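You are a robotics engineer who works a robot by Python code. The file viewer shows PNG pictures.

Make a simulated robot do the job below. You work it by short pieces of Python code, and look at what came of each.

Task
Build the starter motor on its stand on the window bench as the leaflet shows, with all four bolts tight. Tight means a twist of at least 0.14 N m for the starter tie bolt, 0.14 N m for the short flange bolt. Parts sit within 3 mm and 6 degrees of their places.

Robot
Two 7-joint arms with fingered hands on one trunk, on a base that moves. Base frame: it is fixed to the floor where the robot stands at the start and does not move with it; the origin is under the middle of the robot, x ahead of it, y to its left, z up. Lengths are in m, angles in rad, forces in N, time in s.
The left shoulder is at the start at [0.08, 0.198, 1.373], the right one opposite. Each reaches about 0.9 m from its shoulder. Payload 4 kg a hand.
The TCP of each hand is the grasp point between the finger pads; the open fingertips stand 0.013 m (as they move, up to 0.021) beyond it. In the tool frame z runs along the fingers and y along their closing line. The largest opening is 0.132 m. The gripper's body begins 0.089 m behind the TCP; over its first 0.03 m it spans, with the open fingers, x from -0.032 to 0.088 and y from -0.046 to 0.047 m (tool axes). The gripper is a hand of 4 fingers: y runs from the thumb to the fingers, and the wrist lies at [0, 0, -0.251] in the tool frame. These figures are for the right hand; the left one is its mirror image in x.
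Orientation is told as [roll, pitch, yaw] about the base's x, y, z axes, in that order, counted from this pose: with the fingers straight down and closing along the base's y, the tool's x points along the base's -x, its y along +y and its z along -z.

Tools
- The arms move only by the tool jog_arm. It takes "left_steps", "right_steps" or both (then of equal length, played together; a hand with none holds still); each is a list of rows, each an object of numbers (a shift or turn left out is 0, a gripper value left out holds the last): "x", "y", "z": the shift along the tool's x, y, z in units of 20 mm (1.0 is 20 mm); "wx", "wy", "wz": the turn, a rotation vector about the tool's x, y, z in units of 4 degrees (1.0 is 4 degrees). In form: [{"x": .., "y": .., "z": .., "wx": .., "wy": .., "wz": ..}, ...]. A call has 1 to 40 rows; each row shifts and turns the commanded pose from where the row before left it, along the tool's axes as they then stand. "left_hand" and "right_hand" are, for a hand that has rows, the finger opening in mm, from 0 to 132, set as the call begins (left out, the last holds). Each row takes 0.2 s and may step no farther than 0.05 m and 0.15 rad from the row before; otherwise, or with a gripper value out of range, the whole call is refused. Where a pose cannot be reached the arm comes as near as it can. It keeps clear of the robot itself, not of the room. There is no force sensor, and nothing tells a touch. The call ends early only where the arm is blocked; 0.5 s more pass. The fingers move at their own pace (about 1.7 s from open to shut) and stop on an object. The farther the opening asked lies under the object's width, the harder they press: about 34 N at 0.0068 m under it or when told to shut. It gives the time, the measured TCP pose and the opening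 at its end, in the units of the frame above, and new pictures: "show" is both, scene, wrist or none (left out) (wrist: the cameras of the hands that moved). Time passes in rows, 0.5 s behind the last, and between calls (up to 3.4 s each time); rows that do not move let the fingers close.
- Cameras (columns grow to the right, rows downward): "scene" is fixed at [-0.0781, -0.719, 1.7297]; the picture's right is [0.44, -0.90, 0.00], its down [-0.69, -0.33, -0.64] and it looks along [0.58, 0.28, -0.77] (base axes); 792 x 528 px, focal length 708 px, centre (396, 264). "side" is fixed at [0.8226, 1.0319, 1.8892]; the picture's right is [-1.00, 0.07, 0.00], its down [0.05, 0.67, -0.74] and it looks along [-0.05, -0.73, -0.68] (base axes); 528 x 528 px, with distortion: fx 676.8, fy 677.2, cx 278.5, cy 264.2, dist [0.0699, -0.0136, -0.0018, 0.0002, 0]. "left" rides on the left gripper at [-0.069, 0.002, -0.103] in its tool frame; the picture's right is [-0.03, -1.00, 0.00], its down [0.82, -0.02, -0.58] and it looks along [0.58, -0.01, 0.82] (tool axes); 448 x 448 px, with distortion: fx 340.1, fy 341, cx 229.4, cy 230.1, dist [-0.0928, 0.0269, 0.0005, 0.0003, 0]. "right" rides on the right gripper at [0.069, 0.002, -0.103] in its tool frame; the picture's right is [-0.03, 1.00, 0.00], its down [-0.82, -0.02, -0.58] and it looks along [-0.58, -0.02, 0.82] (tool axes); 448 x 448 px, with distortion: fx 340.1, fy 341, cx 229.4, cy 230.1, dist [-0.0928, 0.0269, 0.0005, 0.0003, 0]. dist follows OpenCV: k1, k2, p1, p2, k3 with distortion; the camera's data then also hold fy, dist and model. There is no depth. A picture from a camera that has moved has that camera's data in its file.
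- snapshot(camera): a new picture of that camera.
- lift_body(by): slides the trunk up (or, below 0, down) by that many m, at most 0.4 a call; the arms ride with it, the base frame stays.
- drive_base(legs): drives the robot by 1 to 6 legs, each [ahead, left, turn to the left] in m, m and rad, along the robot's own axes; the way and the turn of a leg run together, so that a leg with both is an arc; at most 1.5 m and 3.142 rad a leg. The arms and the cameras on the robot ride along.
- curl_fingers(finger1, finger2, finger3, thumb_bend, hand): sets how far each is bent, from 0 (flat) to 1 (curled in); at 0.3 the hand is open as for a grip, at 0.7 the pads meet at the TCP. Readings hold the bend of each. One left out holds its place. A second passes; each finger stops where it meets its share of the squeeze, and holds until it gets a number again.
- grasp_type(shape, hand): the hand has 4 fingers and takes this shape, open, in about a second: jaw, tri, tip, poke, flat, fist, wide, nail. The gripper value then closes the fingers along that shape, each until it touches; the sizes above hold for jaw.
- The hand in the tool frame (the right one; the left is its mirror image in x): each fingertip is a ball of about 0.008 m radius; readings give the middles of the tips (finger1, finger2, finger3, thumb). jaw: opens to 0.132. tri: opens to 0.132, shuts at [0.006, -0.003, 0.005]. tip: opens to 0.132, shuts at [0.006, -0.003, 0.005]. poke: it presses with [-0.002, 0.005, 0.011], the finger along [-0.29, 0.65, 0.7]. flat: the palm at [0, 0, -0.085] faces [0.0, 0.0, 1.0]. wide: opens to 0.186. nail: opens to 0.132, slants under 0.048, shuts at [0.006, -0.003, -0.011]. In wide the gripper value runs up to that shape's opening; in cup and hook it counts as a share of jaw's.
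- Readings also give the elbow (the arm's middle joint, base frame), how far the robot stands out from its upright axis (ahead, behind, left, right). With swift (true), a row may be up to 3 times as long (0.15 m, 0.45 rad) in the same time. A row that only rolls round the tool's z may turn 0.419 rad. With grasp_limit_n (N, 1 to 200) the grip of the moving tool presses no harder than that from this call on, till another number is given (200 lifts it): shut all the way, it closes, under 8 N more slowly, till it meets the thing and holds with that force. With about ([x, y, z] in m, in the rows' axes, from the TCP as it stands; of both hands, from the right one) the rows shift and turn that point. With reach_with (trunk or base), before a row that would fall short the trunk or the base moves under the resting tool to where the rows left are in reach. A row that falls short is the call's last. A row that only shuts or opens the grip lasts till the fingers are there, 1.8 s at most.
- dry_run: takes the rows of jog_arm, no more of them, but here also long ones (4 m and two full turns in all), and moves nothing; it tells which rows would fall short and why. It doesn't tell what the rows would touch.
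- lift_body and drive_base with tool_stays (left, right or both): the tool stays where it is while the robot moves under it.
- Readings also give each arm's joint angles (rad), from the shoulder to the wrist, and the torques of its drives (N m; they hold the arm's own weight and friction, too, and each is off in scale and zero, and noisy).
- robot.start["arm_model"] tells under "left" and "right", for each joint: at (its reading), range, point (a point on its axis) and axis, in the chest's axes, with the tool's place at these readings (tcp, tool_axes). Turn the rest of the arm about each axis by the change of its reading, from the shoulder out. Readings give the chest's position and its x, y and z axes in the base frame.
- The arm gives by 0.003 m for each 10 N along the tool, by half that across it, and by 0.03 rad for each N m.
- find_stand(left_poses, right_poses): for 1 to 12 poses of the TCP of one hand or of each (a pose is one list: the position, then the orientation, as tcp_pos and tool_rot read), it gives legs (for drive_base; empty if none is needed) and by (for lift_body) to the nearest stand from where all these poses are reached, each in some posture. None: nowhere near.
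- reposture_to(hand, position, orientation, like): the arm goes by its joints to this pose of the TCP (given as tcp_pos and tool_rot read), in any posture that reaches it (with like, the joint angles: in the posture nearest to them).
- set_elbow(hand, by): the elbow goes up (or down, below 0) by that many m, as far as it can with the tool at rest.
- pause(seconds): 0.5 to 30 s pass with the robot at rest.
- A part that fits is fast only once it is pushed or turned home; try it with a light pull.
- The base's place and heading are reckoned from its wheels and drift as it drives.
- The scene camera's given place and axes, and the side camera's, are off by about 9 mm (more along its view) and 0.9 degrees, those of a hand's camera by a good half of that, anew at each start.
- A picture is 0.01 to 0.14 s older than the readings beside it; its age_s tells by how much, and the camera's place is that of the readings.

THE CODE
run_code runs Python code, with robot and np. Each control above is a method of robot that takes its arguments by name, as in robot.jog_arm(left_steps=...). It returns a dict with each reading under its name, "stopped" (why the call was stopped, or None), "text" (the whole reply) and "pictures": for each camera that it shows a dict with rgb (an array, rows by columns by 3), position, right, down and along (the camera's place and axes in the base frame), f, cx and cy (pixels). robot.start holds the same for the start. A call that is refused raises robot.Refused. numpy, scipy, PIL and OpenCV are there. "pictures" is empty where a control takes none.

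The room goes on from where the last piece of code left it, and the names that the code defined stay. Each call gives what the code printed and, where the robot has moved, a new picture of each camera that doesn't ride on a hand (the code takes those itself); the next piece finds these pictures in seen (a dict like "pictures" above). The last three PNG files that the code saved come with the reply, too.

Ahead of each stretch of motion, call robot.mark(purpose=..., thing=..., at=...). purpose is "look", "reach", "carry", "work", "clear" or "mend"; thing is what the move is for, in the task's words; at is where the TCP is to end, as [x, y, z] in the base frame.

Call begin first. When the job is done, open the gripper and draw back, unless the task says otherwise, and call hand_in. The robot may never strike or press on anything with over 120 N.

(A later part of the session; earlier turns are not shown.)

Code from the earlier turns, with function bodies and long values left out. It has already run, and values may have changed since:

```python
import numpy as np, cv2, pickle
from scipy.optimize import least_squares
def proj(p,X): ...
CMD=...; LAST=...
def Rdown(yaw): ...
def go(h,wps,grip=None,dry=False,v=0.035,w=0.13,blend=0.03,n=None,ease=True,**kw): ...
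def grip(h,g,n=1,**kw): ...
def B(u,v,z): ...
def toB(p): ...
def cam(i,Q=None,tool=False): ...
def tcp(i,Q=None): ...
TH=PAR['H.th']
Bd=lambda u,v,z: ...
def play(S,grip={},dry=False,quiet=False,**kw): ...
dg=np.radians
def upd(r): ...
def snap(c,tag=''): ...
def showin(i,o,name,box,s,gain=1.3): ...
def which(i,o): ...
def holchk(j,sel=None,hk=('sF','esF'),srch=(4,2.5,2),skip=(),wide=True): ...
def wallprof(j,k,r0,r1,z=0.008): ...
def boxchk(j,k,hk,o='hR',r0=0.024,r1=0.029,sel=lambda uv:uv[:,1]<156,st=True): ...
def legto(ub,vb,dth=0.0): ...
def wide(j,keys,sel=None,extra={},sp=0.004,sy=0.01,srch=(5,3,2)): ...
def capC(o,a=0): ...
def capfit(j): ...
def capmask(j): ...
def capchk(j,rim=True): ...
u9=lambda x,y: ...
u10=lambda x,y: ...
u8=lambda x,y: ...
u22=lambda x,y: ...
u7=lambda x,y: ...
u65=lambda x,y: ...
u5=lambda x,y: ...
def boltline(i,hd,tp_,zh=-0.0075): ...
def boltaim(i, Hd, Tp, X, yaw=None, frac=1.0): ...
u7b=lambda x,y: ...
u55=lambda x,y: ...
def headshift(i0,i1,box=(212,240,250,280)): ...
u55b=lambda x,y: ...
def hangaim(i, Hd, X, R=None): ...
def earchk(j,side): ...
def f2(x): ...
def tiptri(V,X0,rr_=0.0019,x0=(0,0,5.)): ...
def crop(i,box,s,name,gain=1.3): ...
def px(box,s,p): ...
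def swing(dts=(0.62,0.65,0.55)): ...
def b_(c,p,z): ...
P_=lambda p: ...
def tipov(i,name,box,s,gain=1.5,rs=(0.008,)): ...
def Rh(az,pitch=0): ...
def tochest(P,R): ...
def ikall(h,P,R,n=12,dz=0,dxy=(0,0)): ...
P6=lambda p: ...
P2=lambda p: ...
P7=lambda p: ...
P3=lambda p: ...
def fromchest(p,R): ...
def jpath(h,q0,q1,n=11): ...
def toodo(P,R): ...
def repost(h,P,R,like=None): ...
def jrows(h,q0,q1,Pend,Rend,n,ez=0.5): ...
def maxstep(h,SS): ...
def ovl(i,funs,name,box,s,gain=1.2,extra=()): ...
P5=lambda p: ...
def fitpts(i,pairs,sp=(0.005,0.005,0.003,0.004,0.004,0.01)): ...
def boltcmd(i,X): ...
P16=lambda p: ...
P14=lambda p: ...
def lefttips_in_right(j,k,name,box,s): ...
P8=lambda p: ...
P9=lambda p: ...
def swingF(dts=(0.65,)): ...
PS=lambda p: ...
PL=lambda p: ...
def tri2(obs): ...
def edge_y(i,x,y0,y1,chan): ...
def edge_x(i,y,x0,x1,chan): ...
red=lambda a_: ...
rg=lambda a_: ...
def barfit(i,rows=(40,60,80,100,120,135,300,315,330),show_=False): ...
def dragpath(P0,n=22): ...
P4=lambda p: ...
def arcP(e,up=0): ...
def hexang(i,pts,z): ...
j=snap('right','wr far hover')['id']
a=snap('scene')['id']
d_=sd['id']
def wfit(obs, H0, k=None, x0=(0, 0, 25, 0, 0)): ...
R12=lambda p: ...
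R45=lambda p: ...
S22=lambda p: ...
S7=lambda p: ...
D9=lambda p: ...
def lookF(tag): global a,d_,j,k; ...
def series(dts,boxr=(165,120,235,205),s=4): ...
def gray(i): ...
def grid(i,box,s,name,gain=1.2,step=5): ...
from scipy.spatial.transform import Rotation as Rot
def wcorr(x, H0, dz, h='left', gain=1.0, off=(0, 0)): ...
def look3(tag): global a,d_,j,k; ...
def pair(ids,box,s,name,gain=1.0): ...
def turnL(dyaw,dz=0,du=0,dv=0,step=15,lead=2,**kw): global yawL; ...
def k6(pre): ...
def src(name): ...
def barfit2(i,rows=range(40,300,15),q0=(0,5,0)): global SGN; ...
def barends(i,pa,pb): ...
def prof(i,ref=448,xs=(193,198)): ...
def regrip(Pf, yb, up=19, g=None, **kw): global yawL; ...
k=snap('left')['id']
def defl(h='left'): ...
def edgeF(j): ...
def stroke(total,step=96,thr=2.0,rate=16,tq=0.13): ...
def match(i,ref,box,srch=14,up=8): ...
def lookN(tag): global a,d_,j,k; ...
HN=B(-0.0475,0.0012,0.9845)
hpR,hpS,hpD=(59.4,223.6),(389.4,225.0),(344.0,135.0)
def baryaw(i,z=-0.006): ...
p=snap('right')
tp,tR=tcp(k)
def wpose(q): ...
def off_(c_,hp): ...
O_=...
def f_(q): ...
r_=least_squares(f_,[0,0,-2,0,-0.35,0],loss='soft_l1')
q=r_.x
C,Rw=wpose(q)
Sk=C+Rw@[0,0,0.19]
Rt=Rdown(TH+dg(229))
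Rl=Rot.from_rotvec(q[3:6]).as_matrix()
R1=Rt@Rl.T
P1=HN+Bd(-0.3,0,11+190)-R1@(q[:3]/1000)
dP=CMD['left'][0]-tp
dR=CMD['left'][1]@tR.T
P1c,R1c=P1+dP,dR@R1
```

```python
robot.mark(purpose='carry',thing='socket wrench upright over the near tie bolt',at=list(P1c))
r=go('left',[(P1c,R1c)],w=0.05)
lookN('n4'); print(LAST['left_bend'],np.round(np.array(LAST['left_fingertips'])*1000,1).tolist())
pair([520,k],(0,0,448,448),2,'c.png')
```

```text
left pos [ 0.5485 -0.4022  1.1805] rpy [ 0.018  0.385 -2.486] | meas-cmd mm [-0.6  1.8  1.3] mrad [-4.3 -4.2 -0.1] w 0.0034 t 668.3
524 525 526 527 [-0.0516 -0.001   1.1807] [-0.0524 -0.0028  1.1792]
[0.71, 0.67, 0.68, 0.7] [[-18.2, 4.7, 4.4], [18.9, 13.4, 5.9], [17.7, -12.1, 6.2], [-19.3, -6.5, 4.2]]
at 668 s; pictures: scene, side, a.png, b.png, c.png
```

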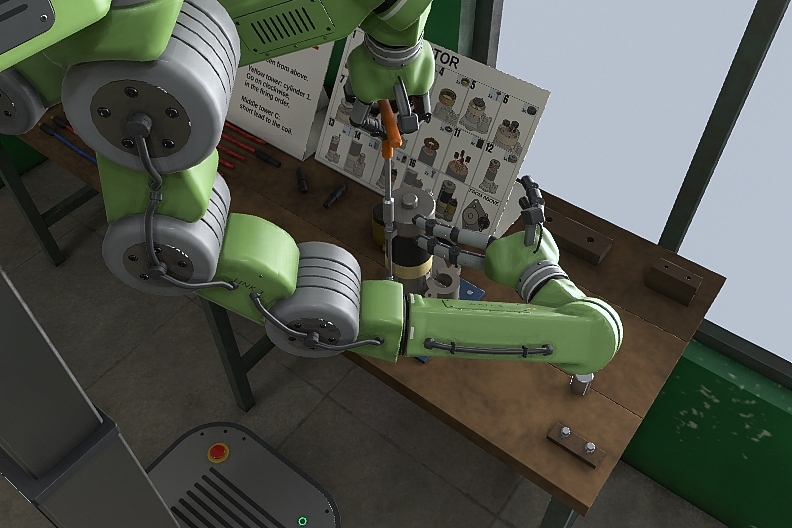

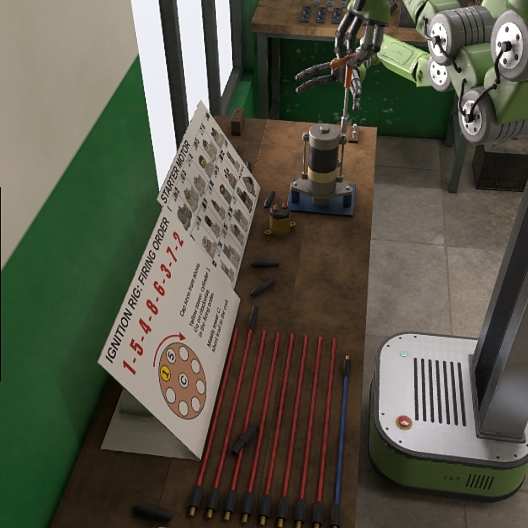

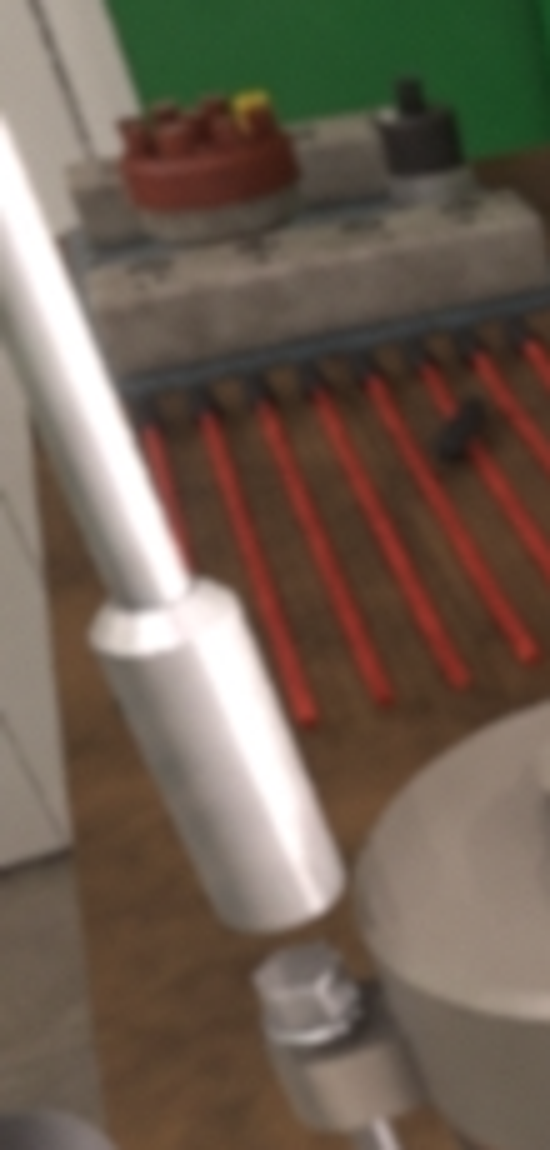

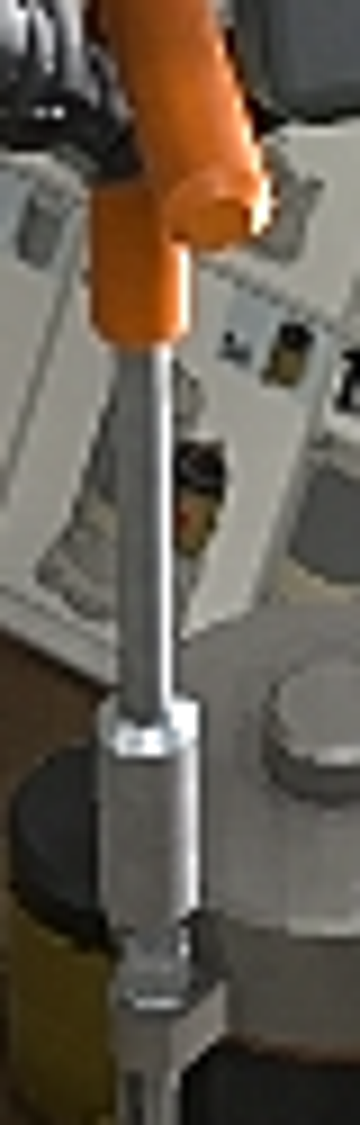

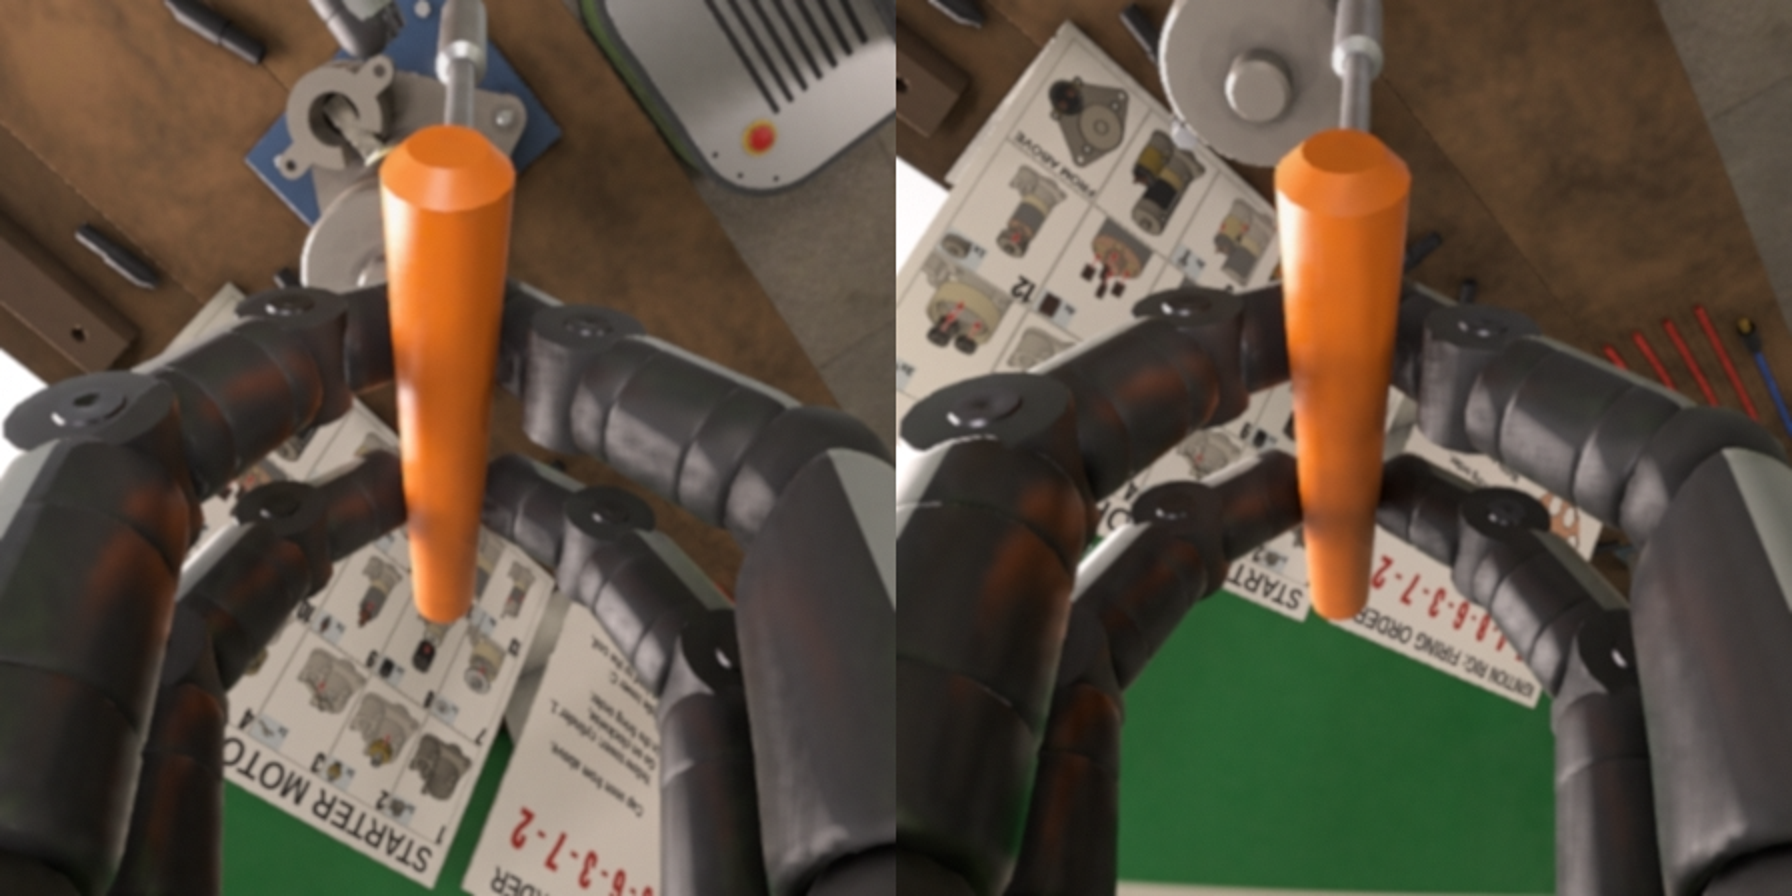

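```python
obs=[(cam(j),hpR,[(0.0,(55.9,208.8),True),(0.038,(33.2,153.7),False),(0.065,(15,110),False)],1.0),
(cam(a),hpS,[(0.0,(388.8,219.9),True),(0.025,(388.6,207.8),False),(0.13,(387.45,154.4),False)],0.7)]
x=wfit(obs,HN)
P1,R1=wcorr(x,HN,2.0,off=(-0.2,0),gain=0); print(toB(P1),toB(CMD['left'][0]))
```

```text
socket rel head [1.44 2.03 9.91] lean(u,v) deg [ 0.04 -0.13] sd [0.16 0.6  0.43 0.2  0.47] res [ 0.06  0.13  0.25 -0.14 -0.01 -0.59  0.03 -0.01]
[-0.054  -0.0049  1.1713] [-0.0524 -0.0028  1.1792]
at 668 s; pictures: none, as the robot has not moved
```

```python
robot.mark(purpose='work',thing='seat the socket on the near tie bolt',at=list(P1+Bd(0,0,-8)))
P0=CMD['left'][0].copy(); Pm=P1.copy(); Pm[2]=P0[2]-0.0005
r=play({'left':[(Pm,R1),(Pm+Bd(0,0,-2),R1),(Pm+Bd(0,0,-5),R1),(P1,R1)]})
lookN('n5'); pair([525,j],(35,190,85,245),14,'a.png'); pair([526,a],(378,195,402,237),20,'b.png',1.4)
```

```text
left pos [ 0.5479 -0.4041  1.1712] rpy [ 0.016  0.385 -2.486] | meas-cmd mm [ 0.9  1.5 -0.1] mrad [-2.8 -3.1  0.6] w 0.0034 t 669.3
528 529 530 531 [-0.0529 -0.0034  1.1724] [-0.054  -0.0049  1.1713]
at 669 s; pictures: scene, side, c.png, a.png, b.png
```

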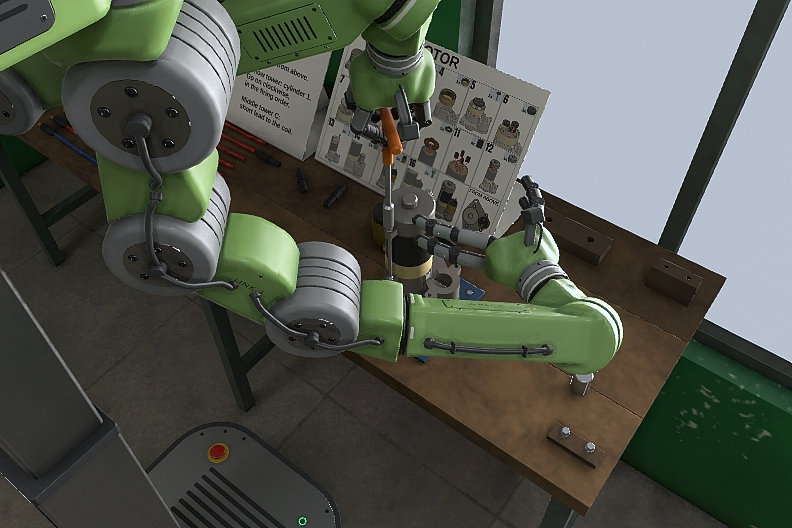

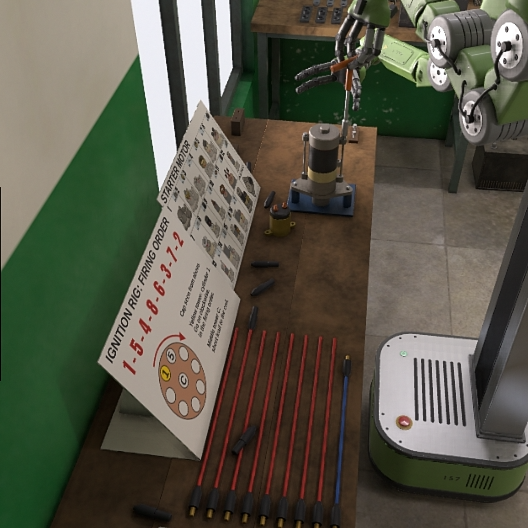

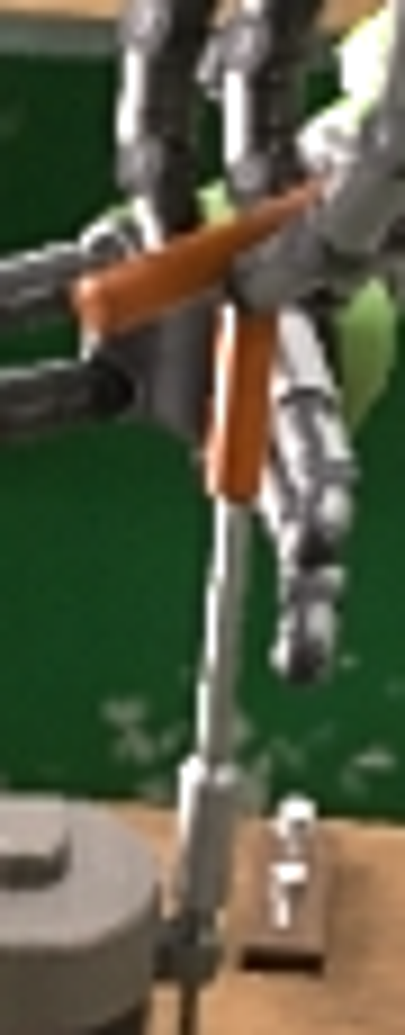

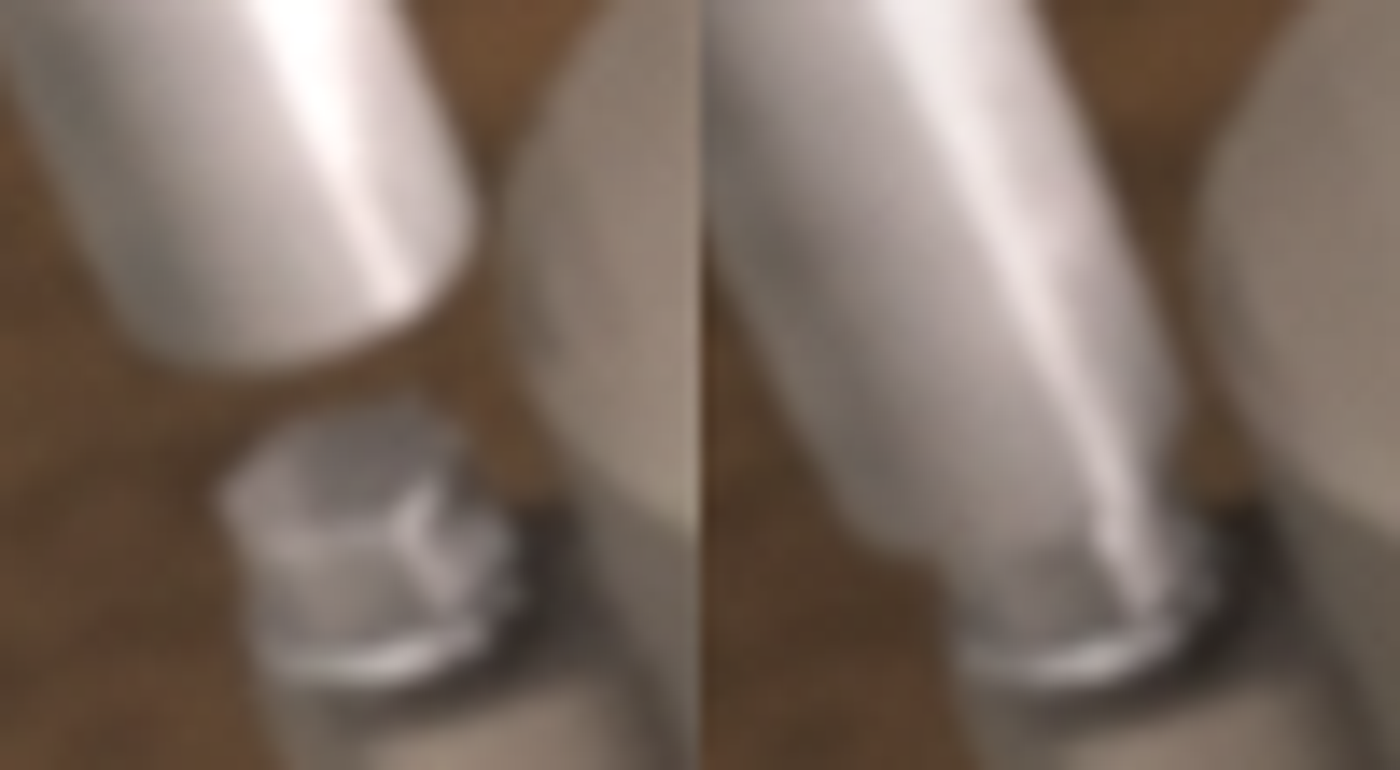

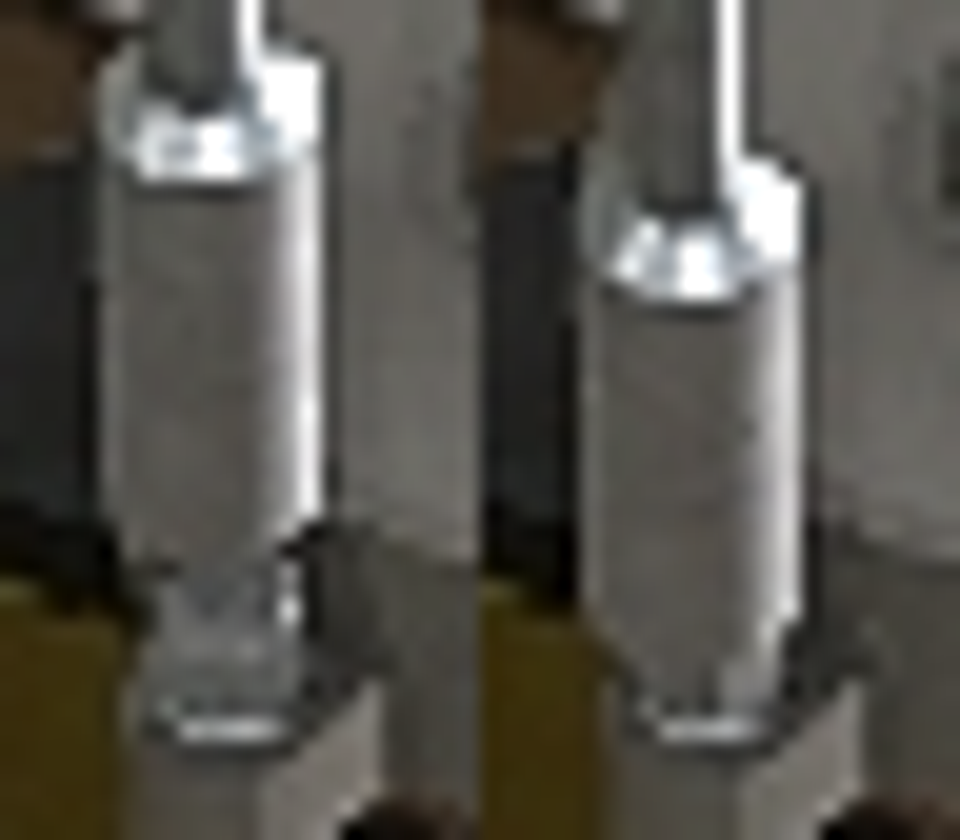

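```python
P0=CMD['left'][0].copy()
r=play({'left':[(P0+Bd(0.9,0,-0.3),R1),(P0+Bd(0.9,0,-2),R1),(P0+Bd(0.9,0,-4.5),R1),(P0+Bd(0.9,0,-7),R1)]})
jj=j;aa=a;kk=k
lookN('n6'); pair([jj,j],(35,190,85,245),14,'a.png'); pair([aa,a],(378,195,402,237),20,'b.png',1.4); pair([kk,k],(0,0,448,448),2,'c.png')
print(np.round(np.array(LAST['left_fingertips'])*1000,1).tolist(),LAST['left_joint torques'])
```

```text
left pos [ 0.5474 -0.4043  1.1654] rpy [ 0.016  0.385 -2.488] | meas-cmd mm [-0.5  1.6  1.1] mrad [-2.8 -3.1 -1.4] w 0.0025 t 670.6
532 533 534 535 [-0.0517 -0.0037  1.1656] [-0.0531 -0.0049  1.1643]
[[-17.7, 5.3, 3.4], [17.8, 7.2, 4.2], [17.5, -6.1, 3.6], [-19.3, -6.5, 4.2]] [-0.21, 13.71, 13.68, 6.1, -0.36, -0.61, 0.0]
at 671 s; pictures: scene, side, a.png, b.png, c.png
```

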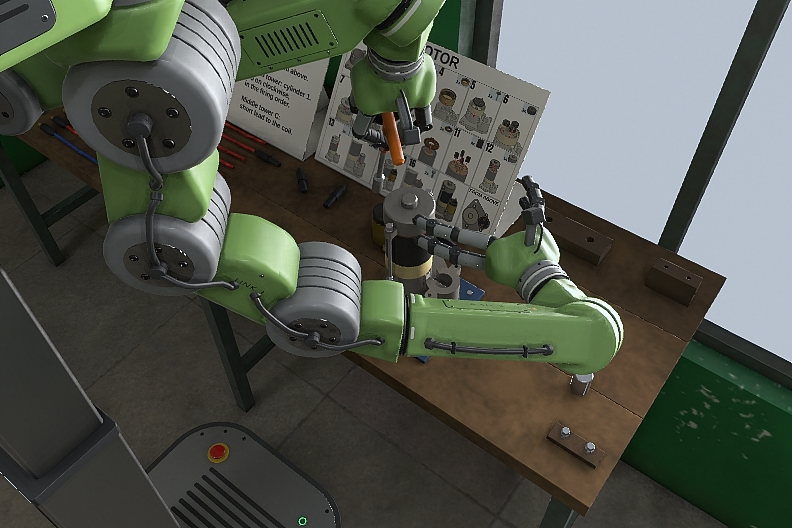

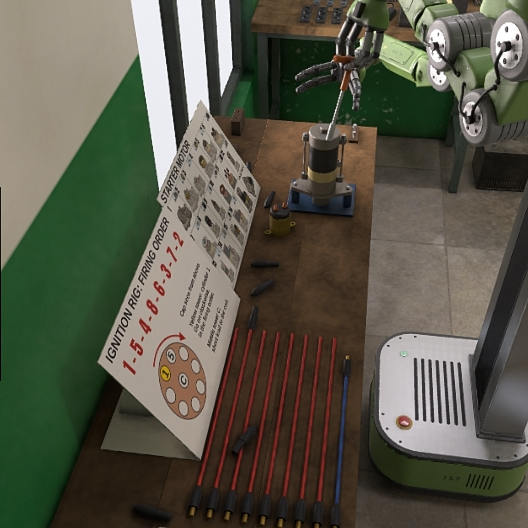

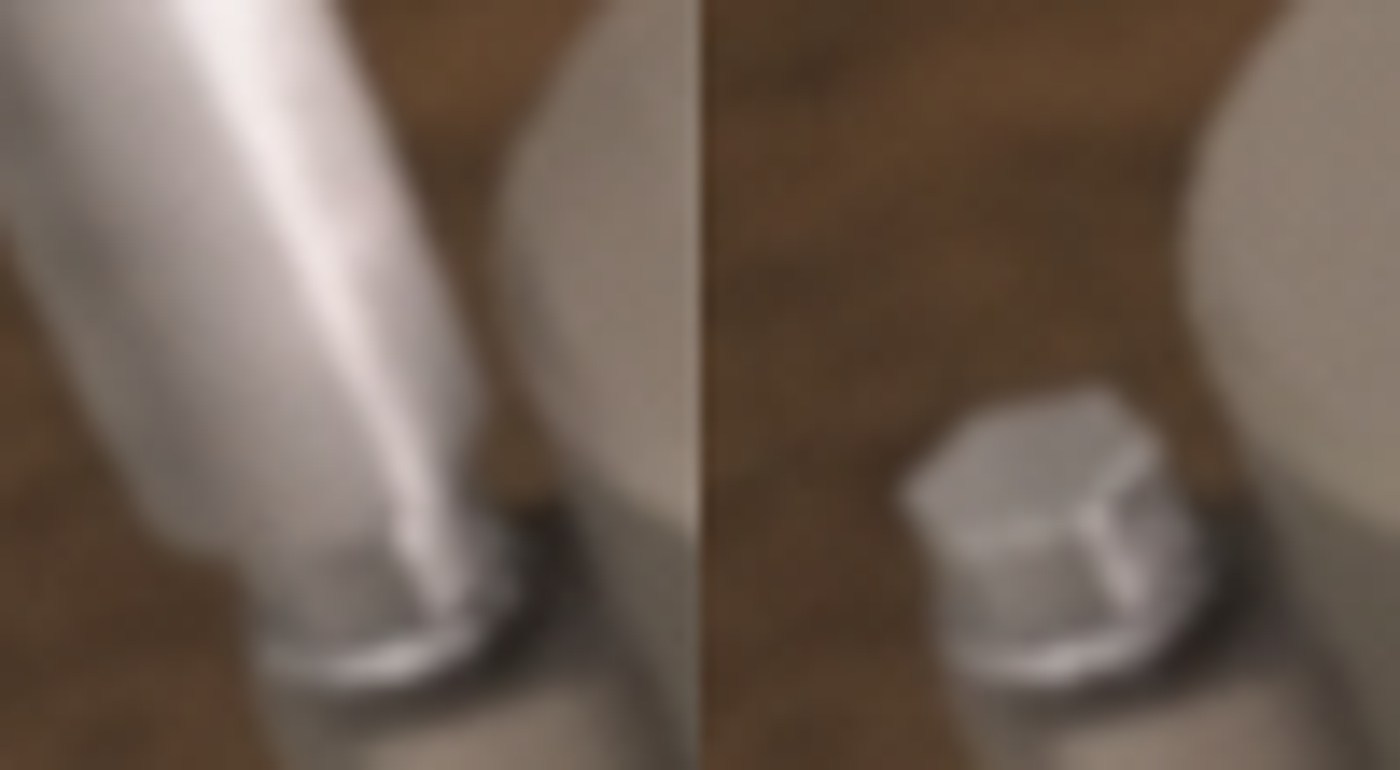

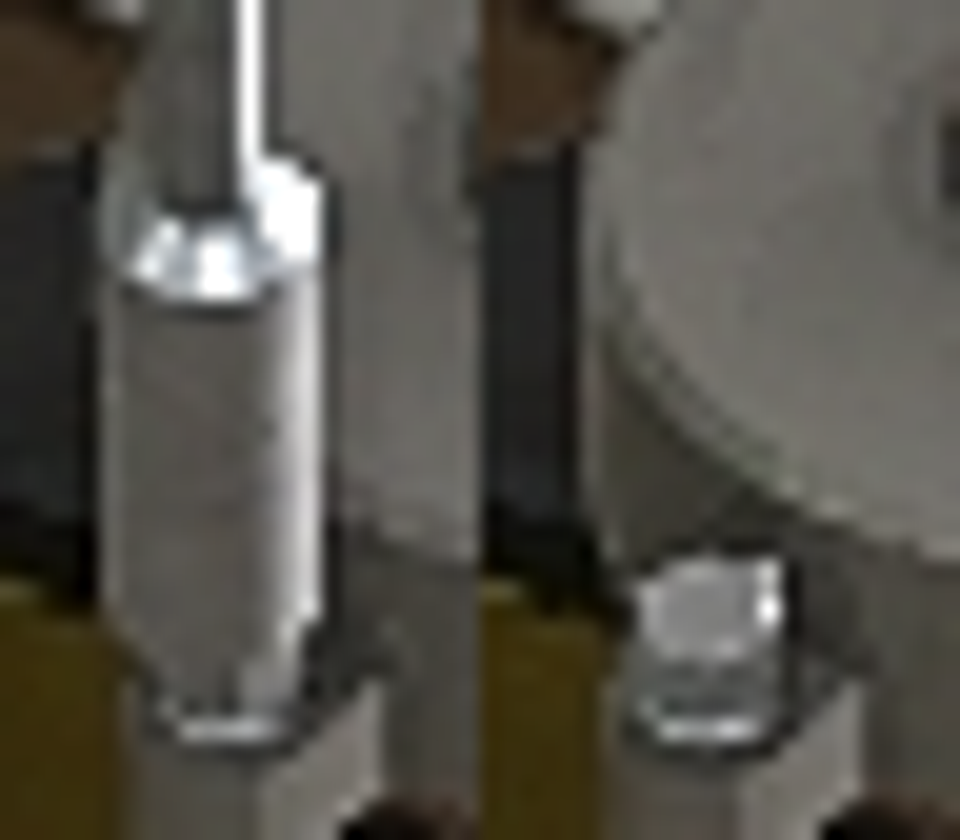

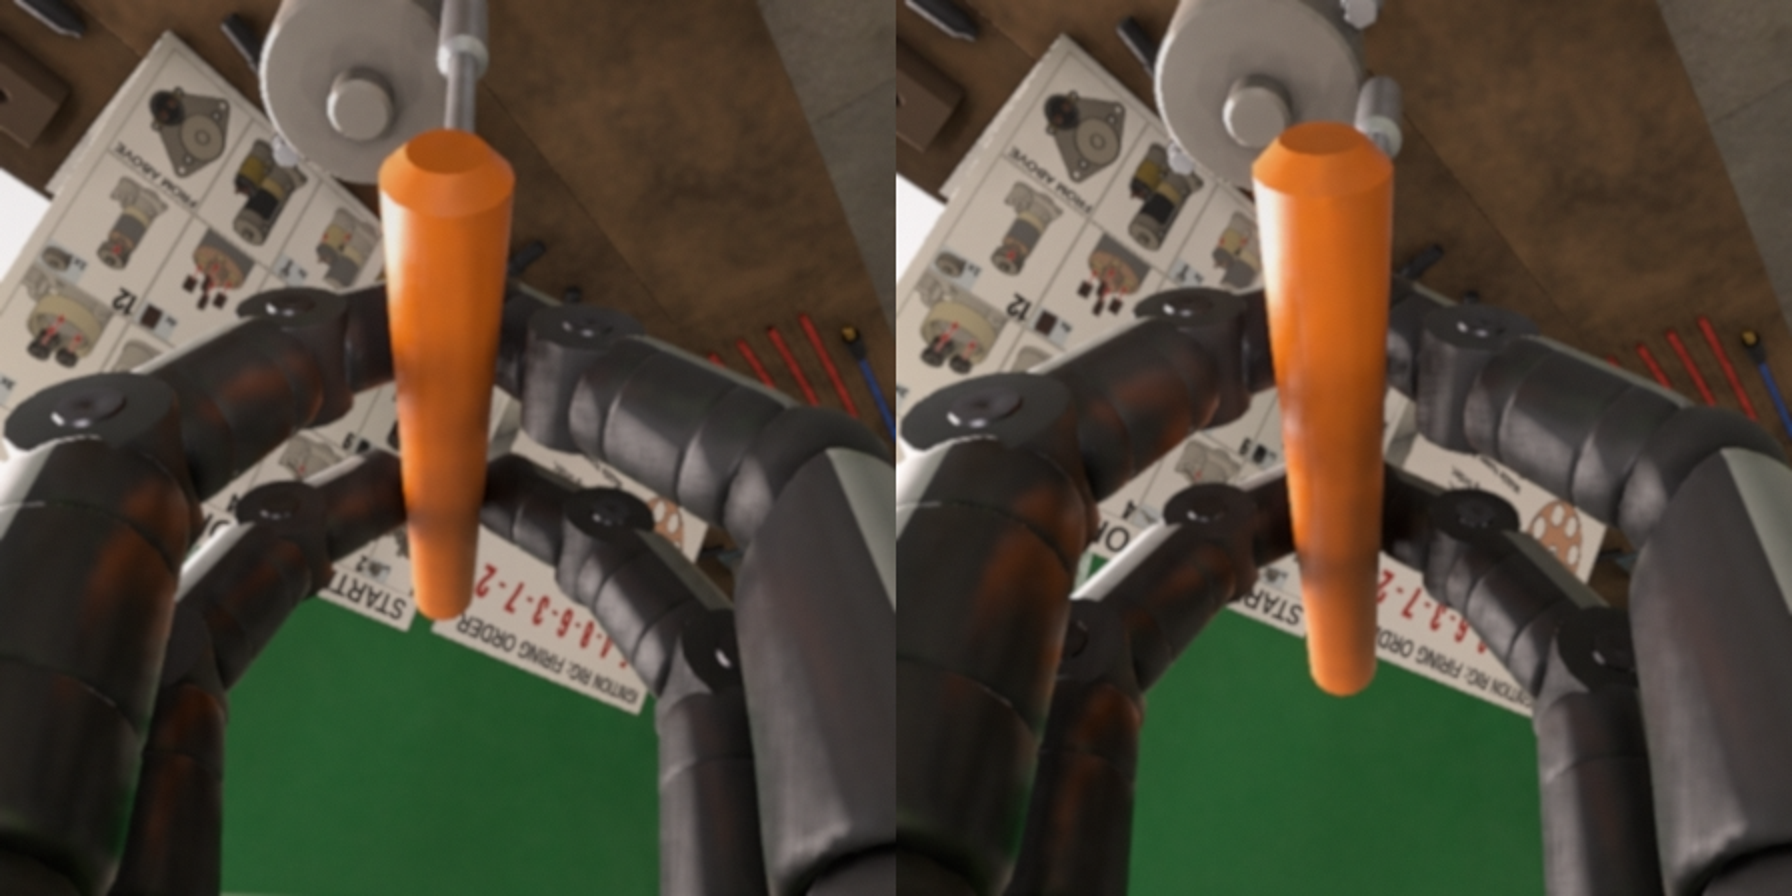

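```python
pair([j],(0,0,224,300),4,'a.png'); crop(a,(350,90,440,250),7,'b.png',1.4); crop(d_,(305,40,375,160),9,'c.png',1.4)
```

```text
at 671 s; pictures: a.png, b.png, c.png
```

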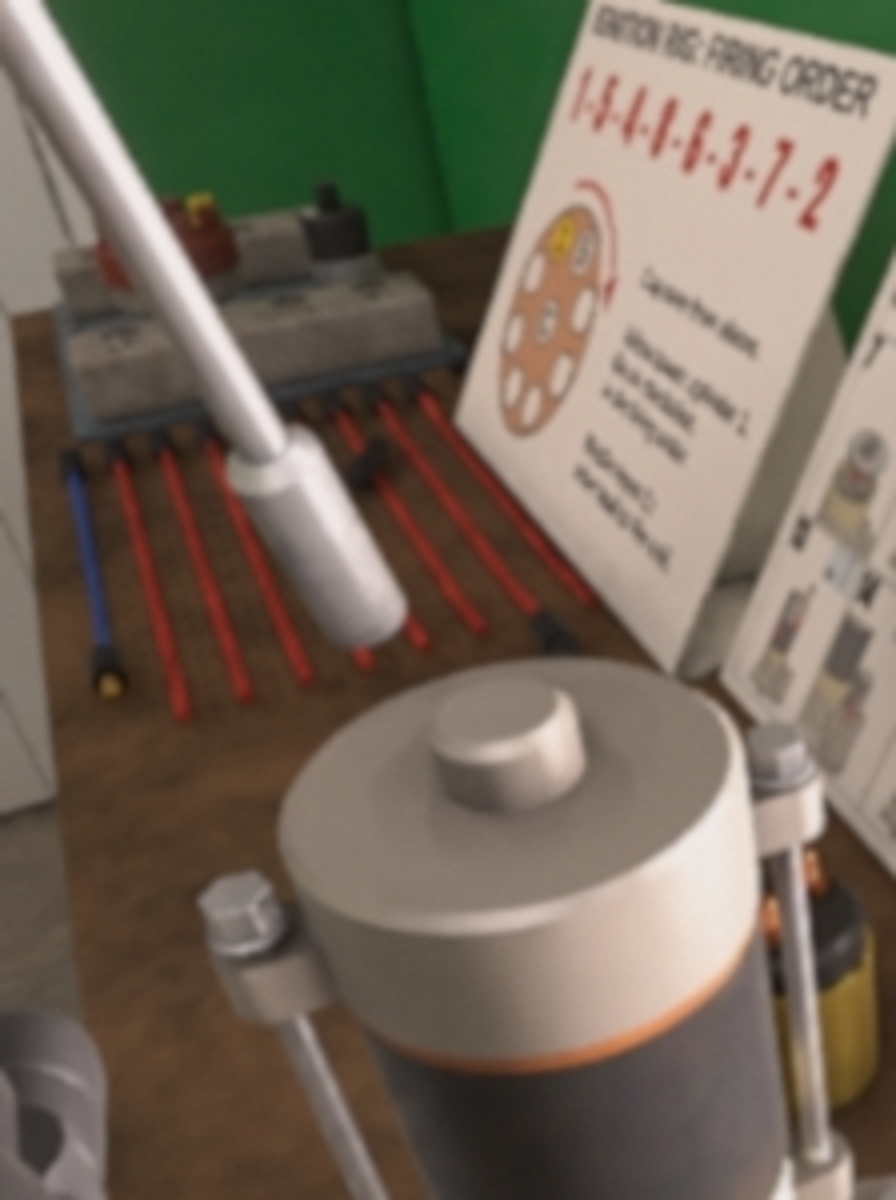

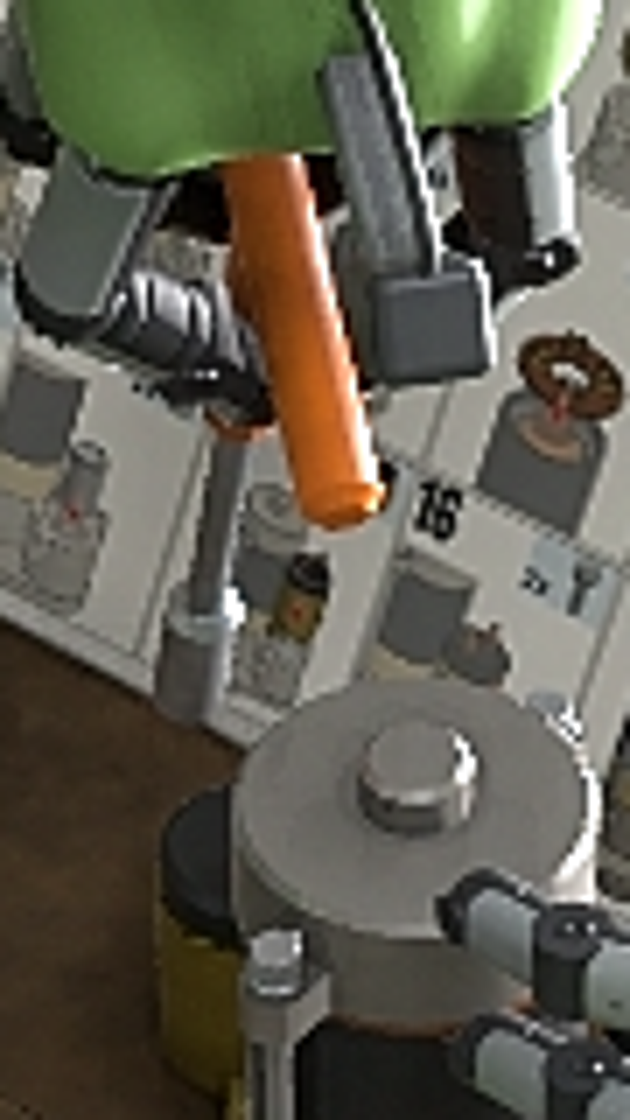

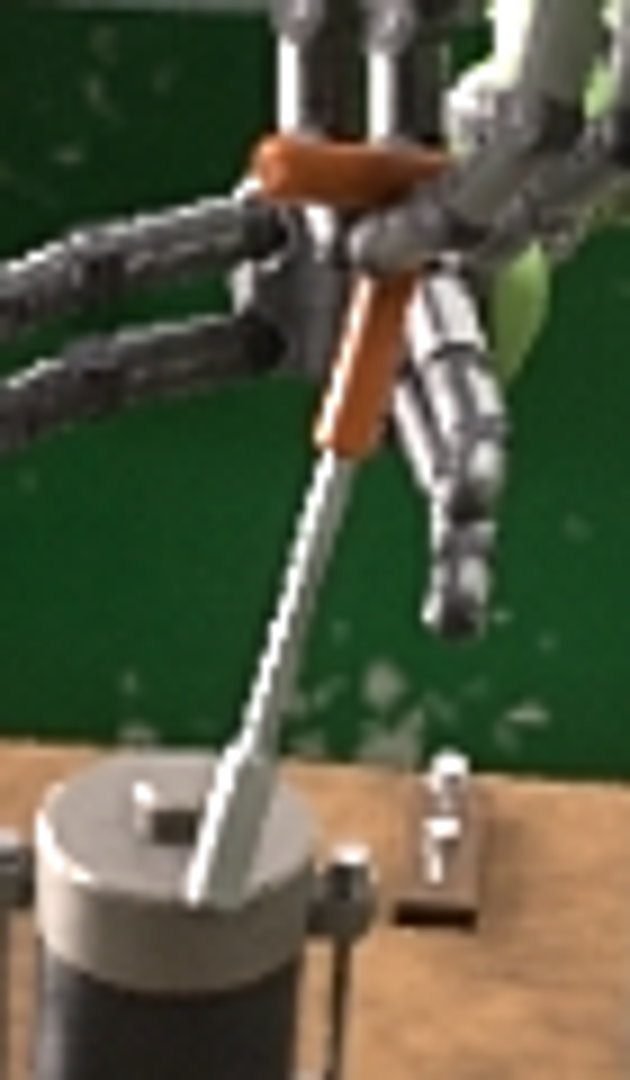

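```python
yawL=226
P1=B(-0.0520,-0.0035,1.178)
robot.mark(purpose='mend',thing='socket wrench upright over the near tie bolt',at=list(P1))
Rm=CMD['left'][1]
r=go('left',[(CMD['left'][0]+Bd(0,0,7),Rm),(P1,Rdown(TH+dg(yawL)))],w=0.05,v=0.012,blend=0.004)
upd(robot.pause(seconds=0.6)); p=snap('right'); upd(robot.pause(seconds=0.7))
lookN('n7'); print(np.round(np.array(LAST['left_fingertips'])*1000,1).tolist(),baryaw(k,-0.009))
print(match(j,p['id'],(14,122,50,175),12))
```

```text
left pos [ 0.5512 -0.4038  1.1792] rpy [-0.002  0.    -2.543] | meas-cmd mm [2.  0.9 1.2] mrad [ 1.7  1.1 -1.2] w 0.0 t 673.3
537 538 539 540 [-0.0509 -0.0025  1.1798] [-0.052  -0.0035  1.178 ]
[[-17.3, 4.9, 4.9], [18.4, 3.0, 3.1], [17.8, -1.9, 2.1], [-19.3, -6.5, 4.2]] (np.float64(0.0), np.float64(0.83))
(-1.25, 1.375, 1.0)
at 675 s; pictures: scene, side, a.png, b.png, c.png
```

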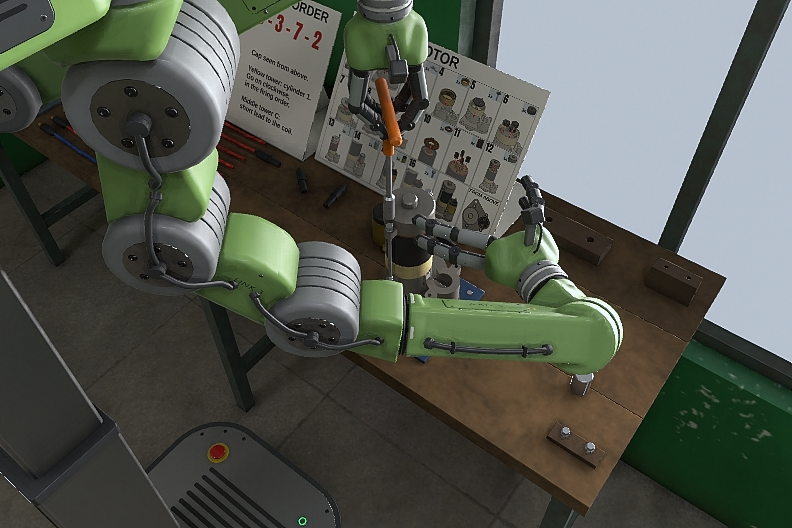

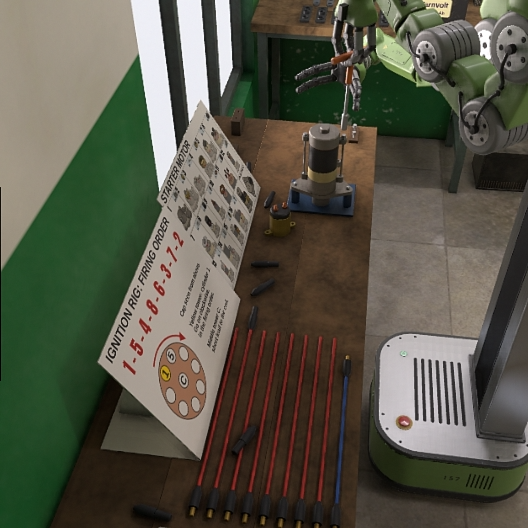

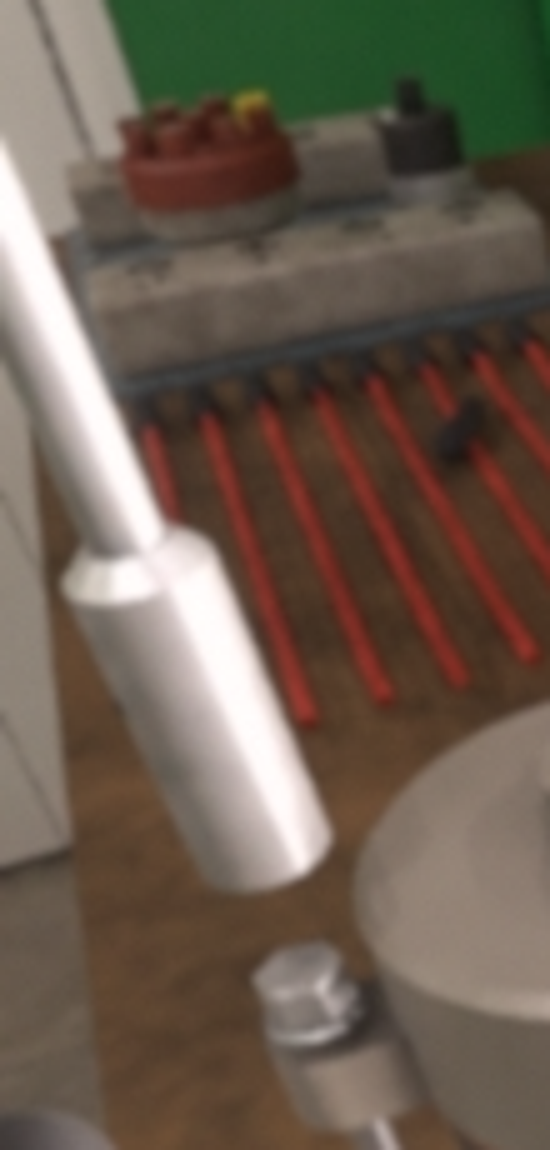

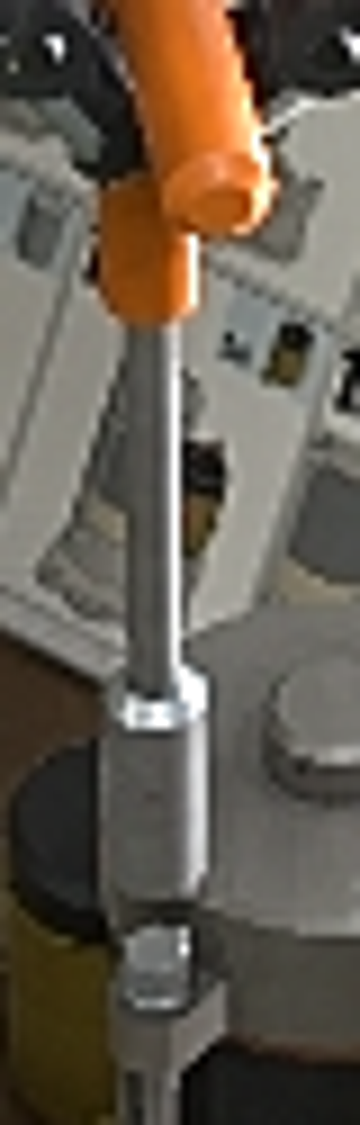

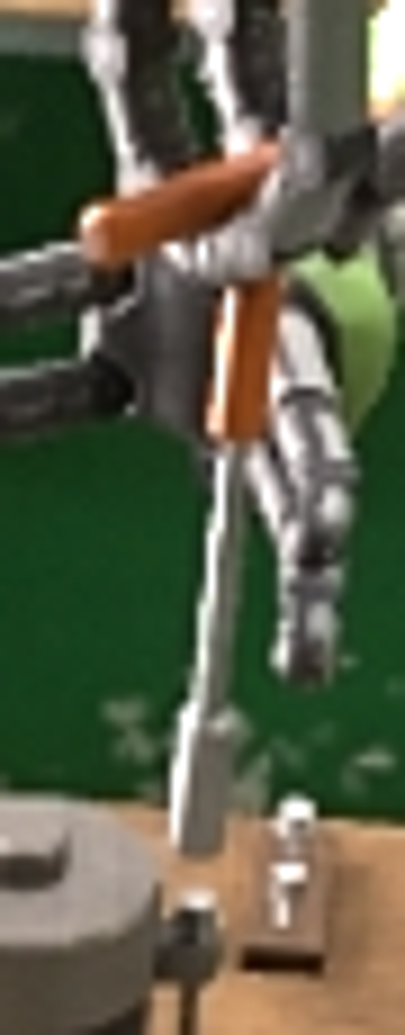

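```python
obs=[(cam(j),hpR,[(0.0,(52.9,200.3),True),(0.038,(28.1,143.8),False),(0.06,(13.5,110),False)],1.0),
(cam(a),hpS,[(0.0,(389.45,216.3),True),(0.025,(389.3,204.4),False),(0.13,(388.5,152.2),False)],0.7),
(cam(d_),hpD,[(0.003,(343.8,128),False),(0.035,(344.7,117),False),(0.13,(349.0,79.4),False)],0.7)]
x=wfit(obs,HN); j0=j
for dt in (0.6,0.8):
    upd(robot.pause(seconds=dt)); p=snap('right'); print(p['id'],LAST['t'],match(p['id'],j0,(14,132,50,160),12))
crop(p['id'],(42,210,82,245),20,'b.png',1.0)
```

```text
socket rel head [ 1.84  0.98 17.04] lean(u,v) deg [-0.98 -1.16] sd [0.15 0.6  0.41 0.2  0.47] res [ 0.06  0.07  0.06  0.06  0.   -0.38  0.01  0.01 -0.   -0.12  0.32]
541 675.2 (0.75, -1.5, 1.0)
542 676.0 (0.375, -1.625, 0.99)
at 676 s; pictures: scene, side, b.png
```

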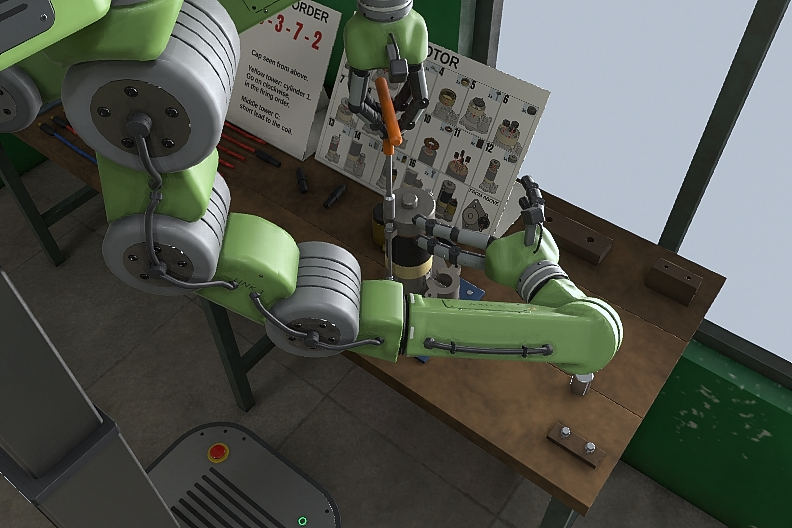

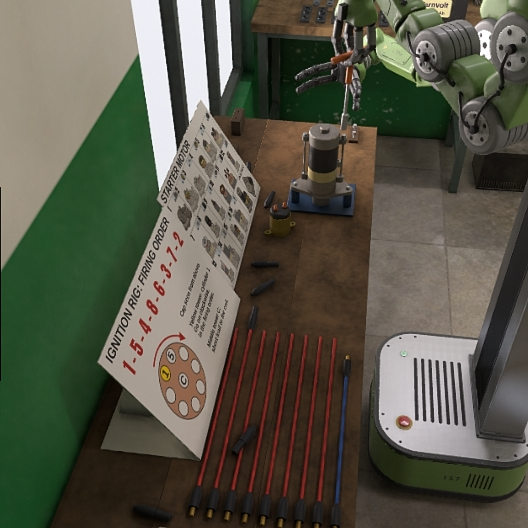

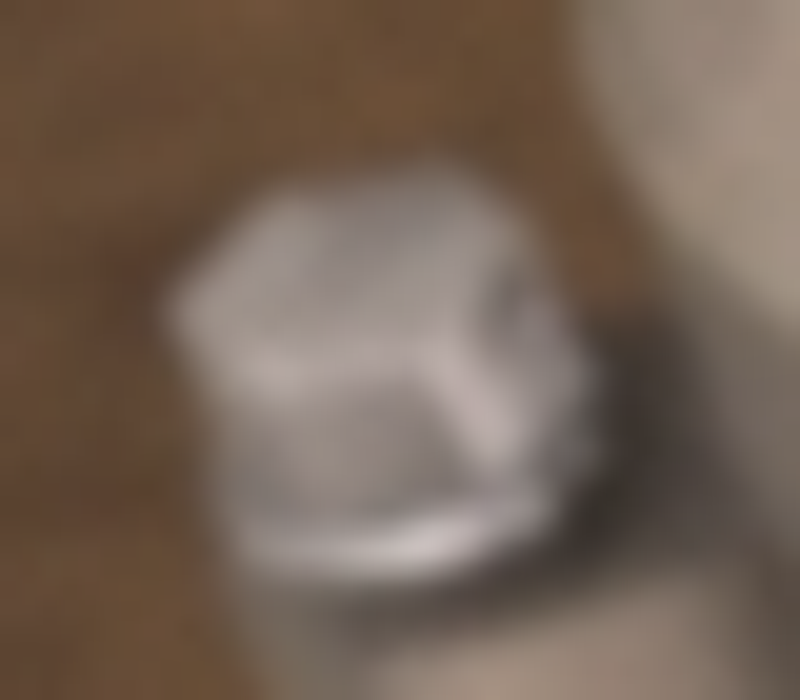

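```python
x2=x.copy(); x2[0]+=0.55; x2[1]+=1.2
P1,R1=wcorr(x2,HN,2.5,off=(-0.2,0),gain=0); print(toB(P1))
robot.mark(purpose='work',thing='seat the socket on the near tie bolt',at=list(P1+Bd(0,0,-7)))
P0=CMD['left'][0].copy(); Pm=P1.copy(); Pm[2]=P0[2]-0.004
r=play({'left':[((P0+Pm)/2,R1),(Pm,R1),(Pm+Bd(0,0,-4),R1),(Pm+Bd(0,0,-8),R1),(P1,R1)]})
def lookN2(tag):
    global k,j,a,d_
    k=snap('left',tag)['id']; j=snap('right',tag)['id']; a=snap('scene',tag)['id']; d_=snap('side',tag)['id']
    pair([542,j],(35,190,85,245),14,'a.png'); pair([539,a],(378,195,402,237),20,'b.png',1.4); pair([j],(0,100,100,250),6,'c.png')
    print(k,j,a,d_,toB(tcp(k)[0]),toB(CMD['left'][0]))
lookN2('n8')
```

```text
[-0.0546 -0.0057  1.1635]
left pos [ 0.5463 -0.407   1.1656] rpy [ 0.008  0.    -2.542] | meas-cmd mm [-0.  -0.7  2.1] mrad [-6.6 -4.5 -0.2] w 0.0 t 677.3
543 544 545 546 [-0.0528 -0.0052  1.1654] [-0.0546 -0.0057  1.1635]
at 677 s; pictures: scene, side, a.png, b.png, c.png
```

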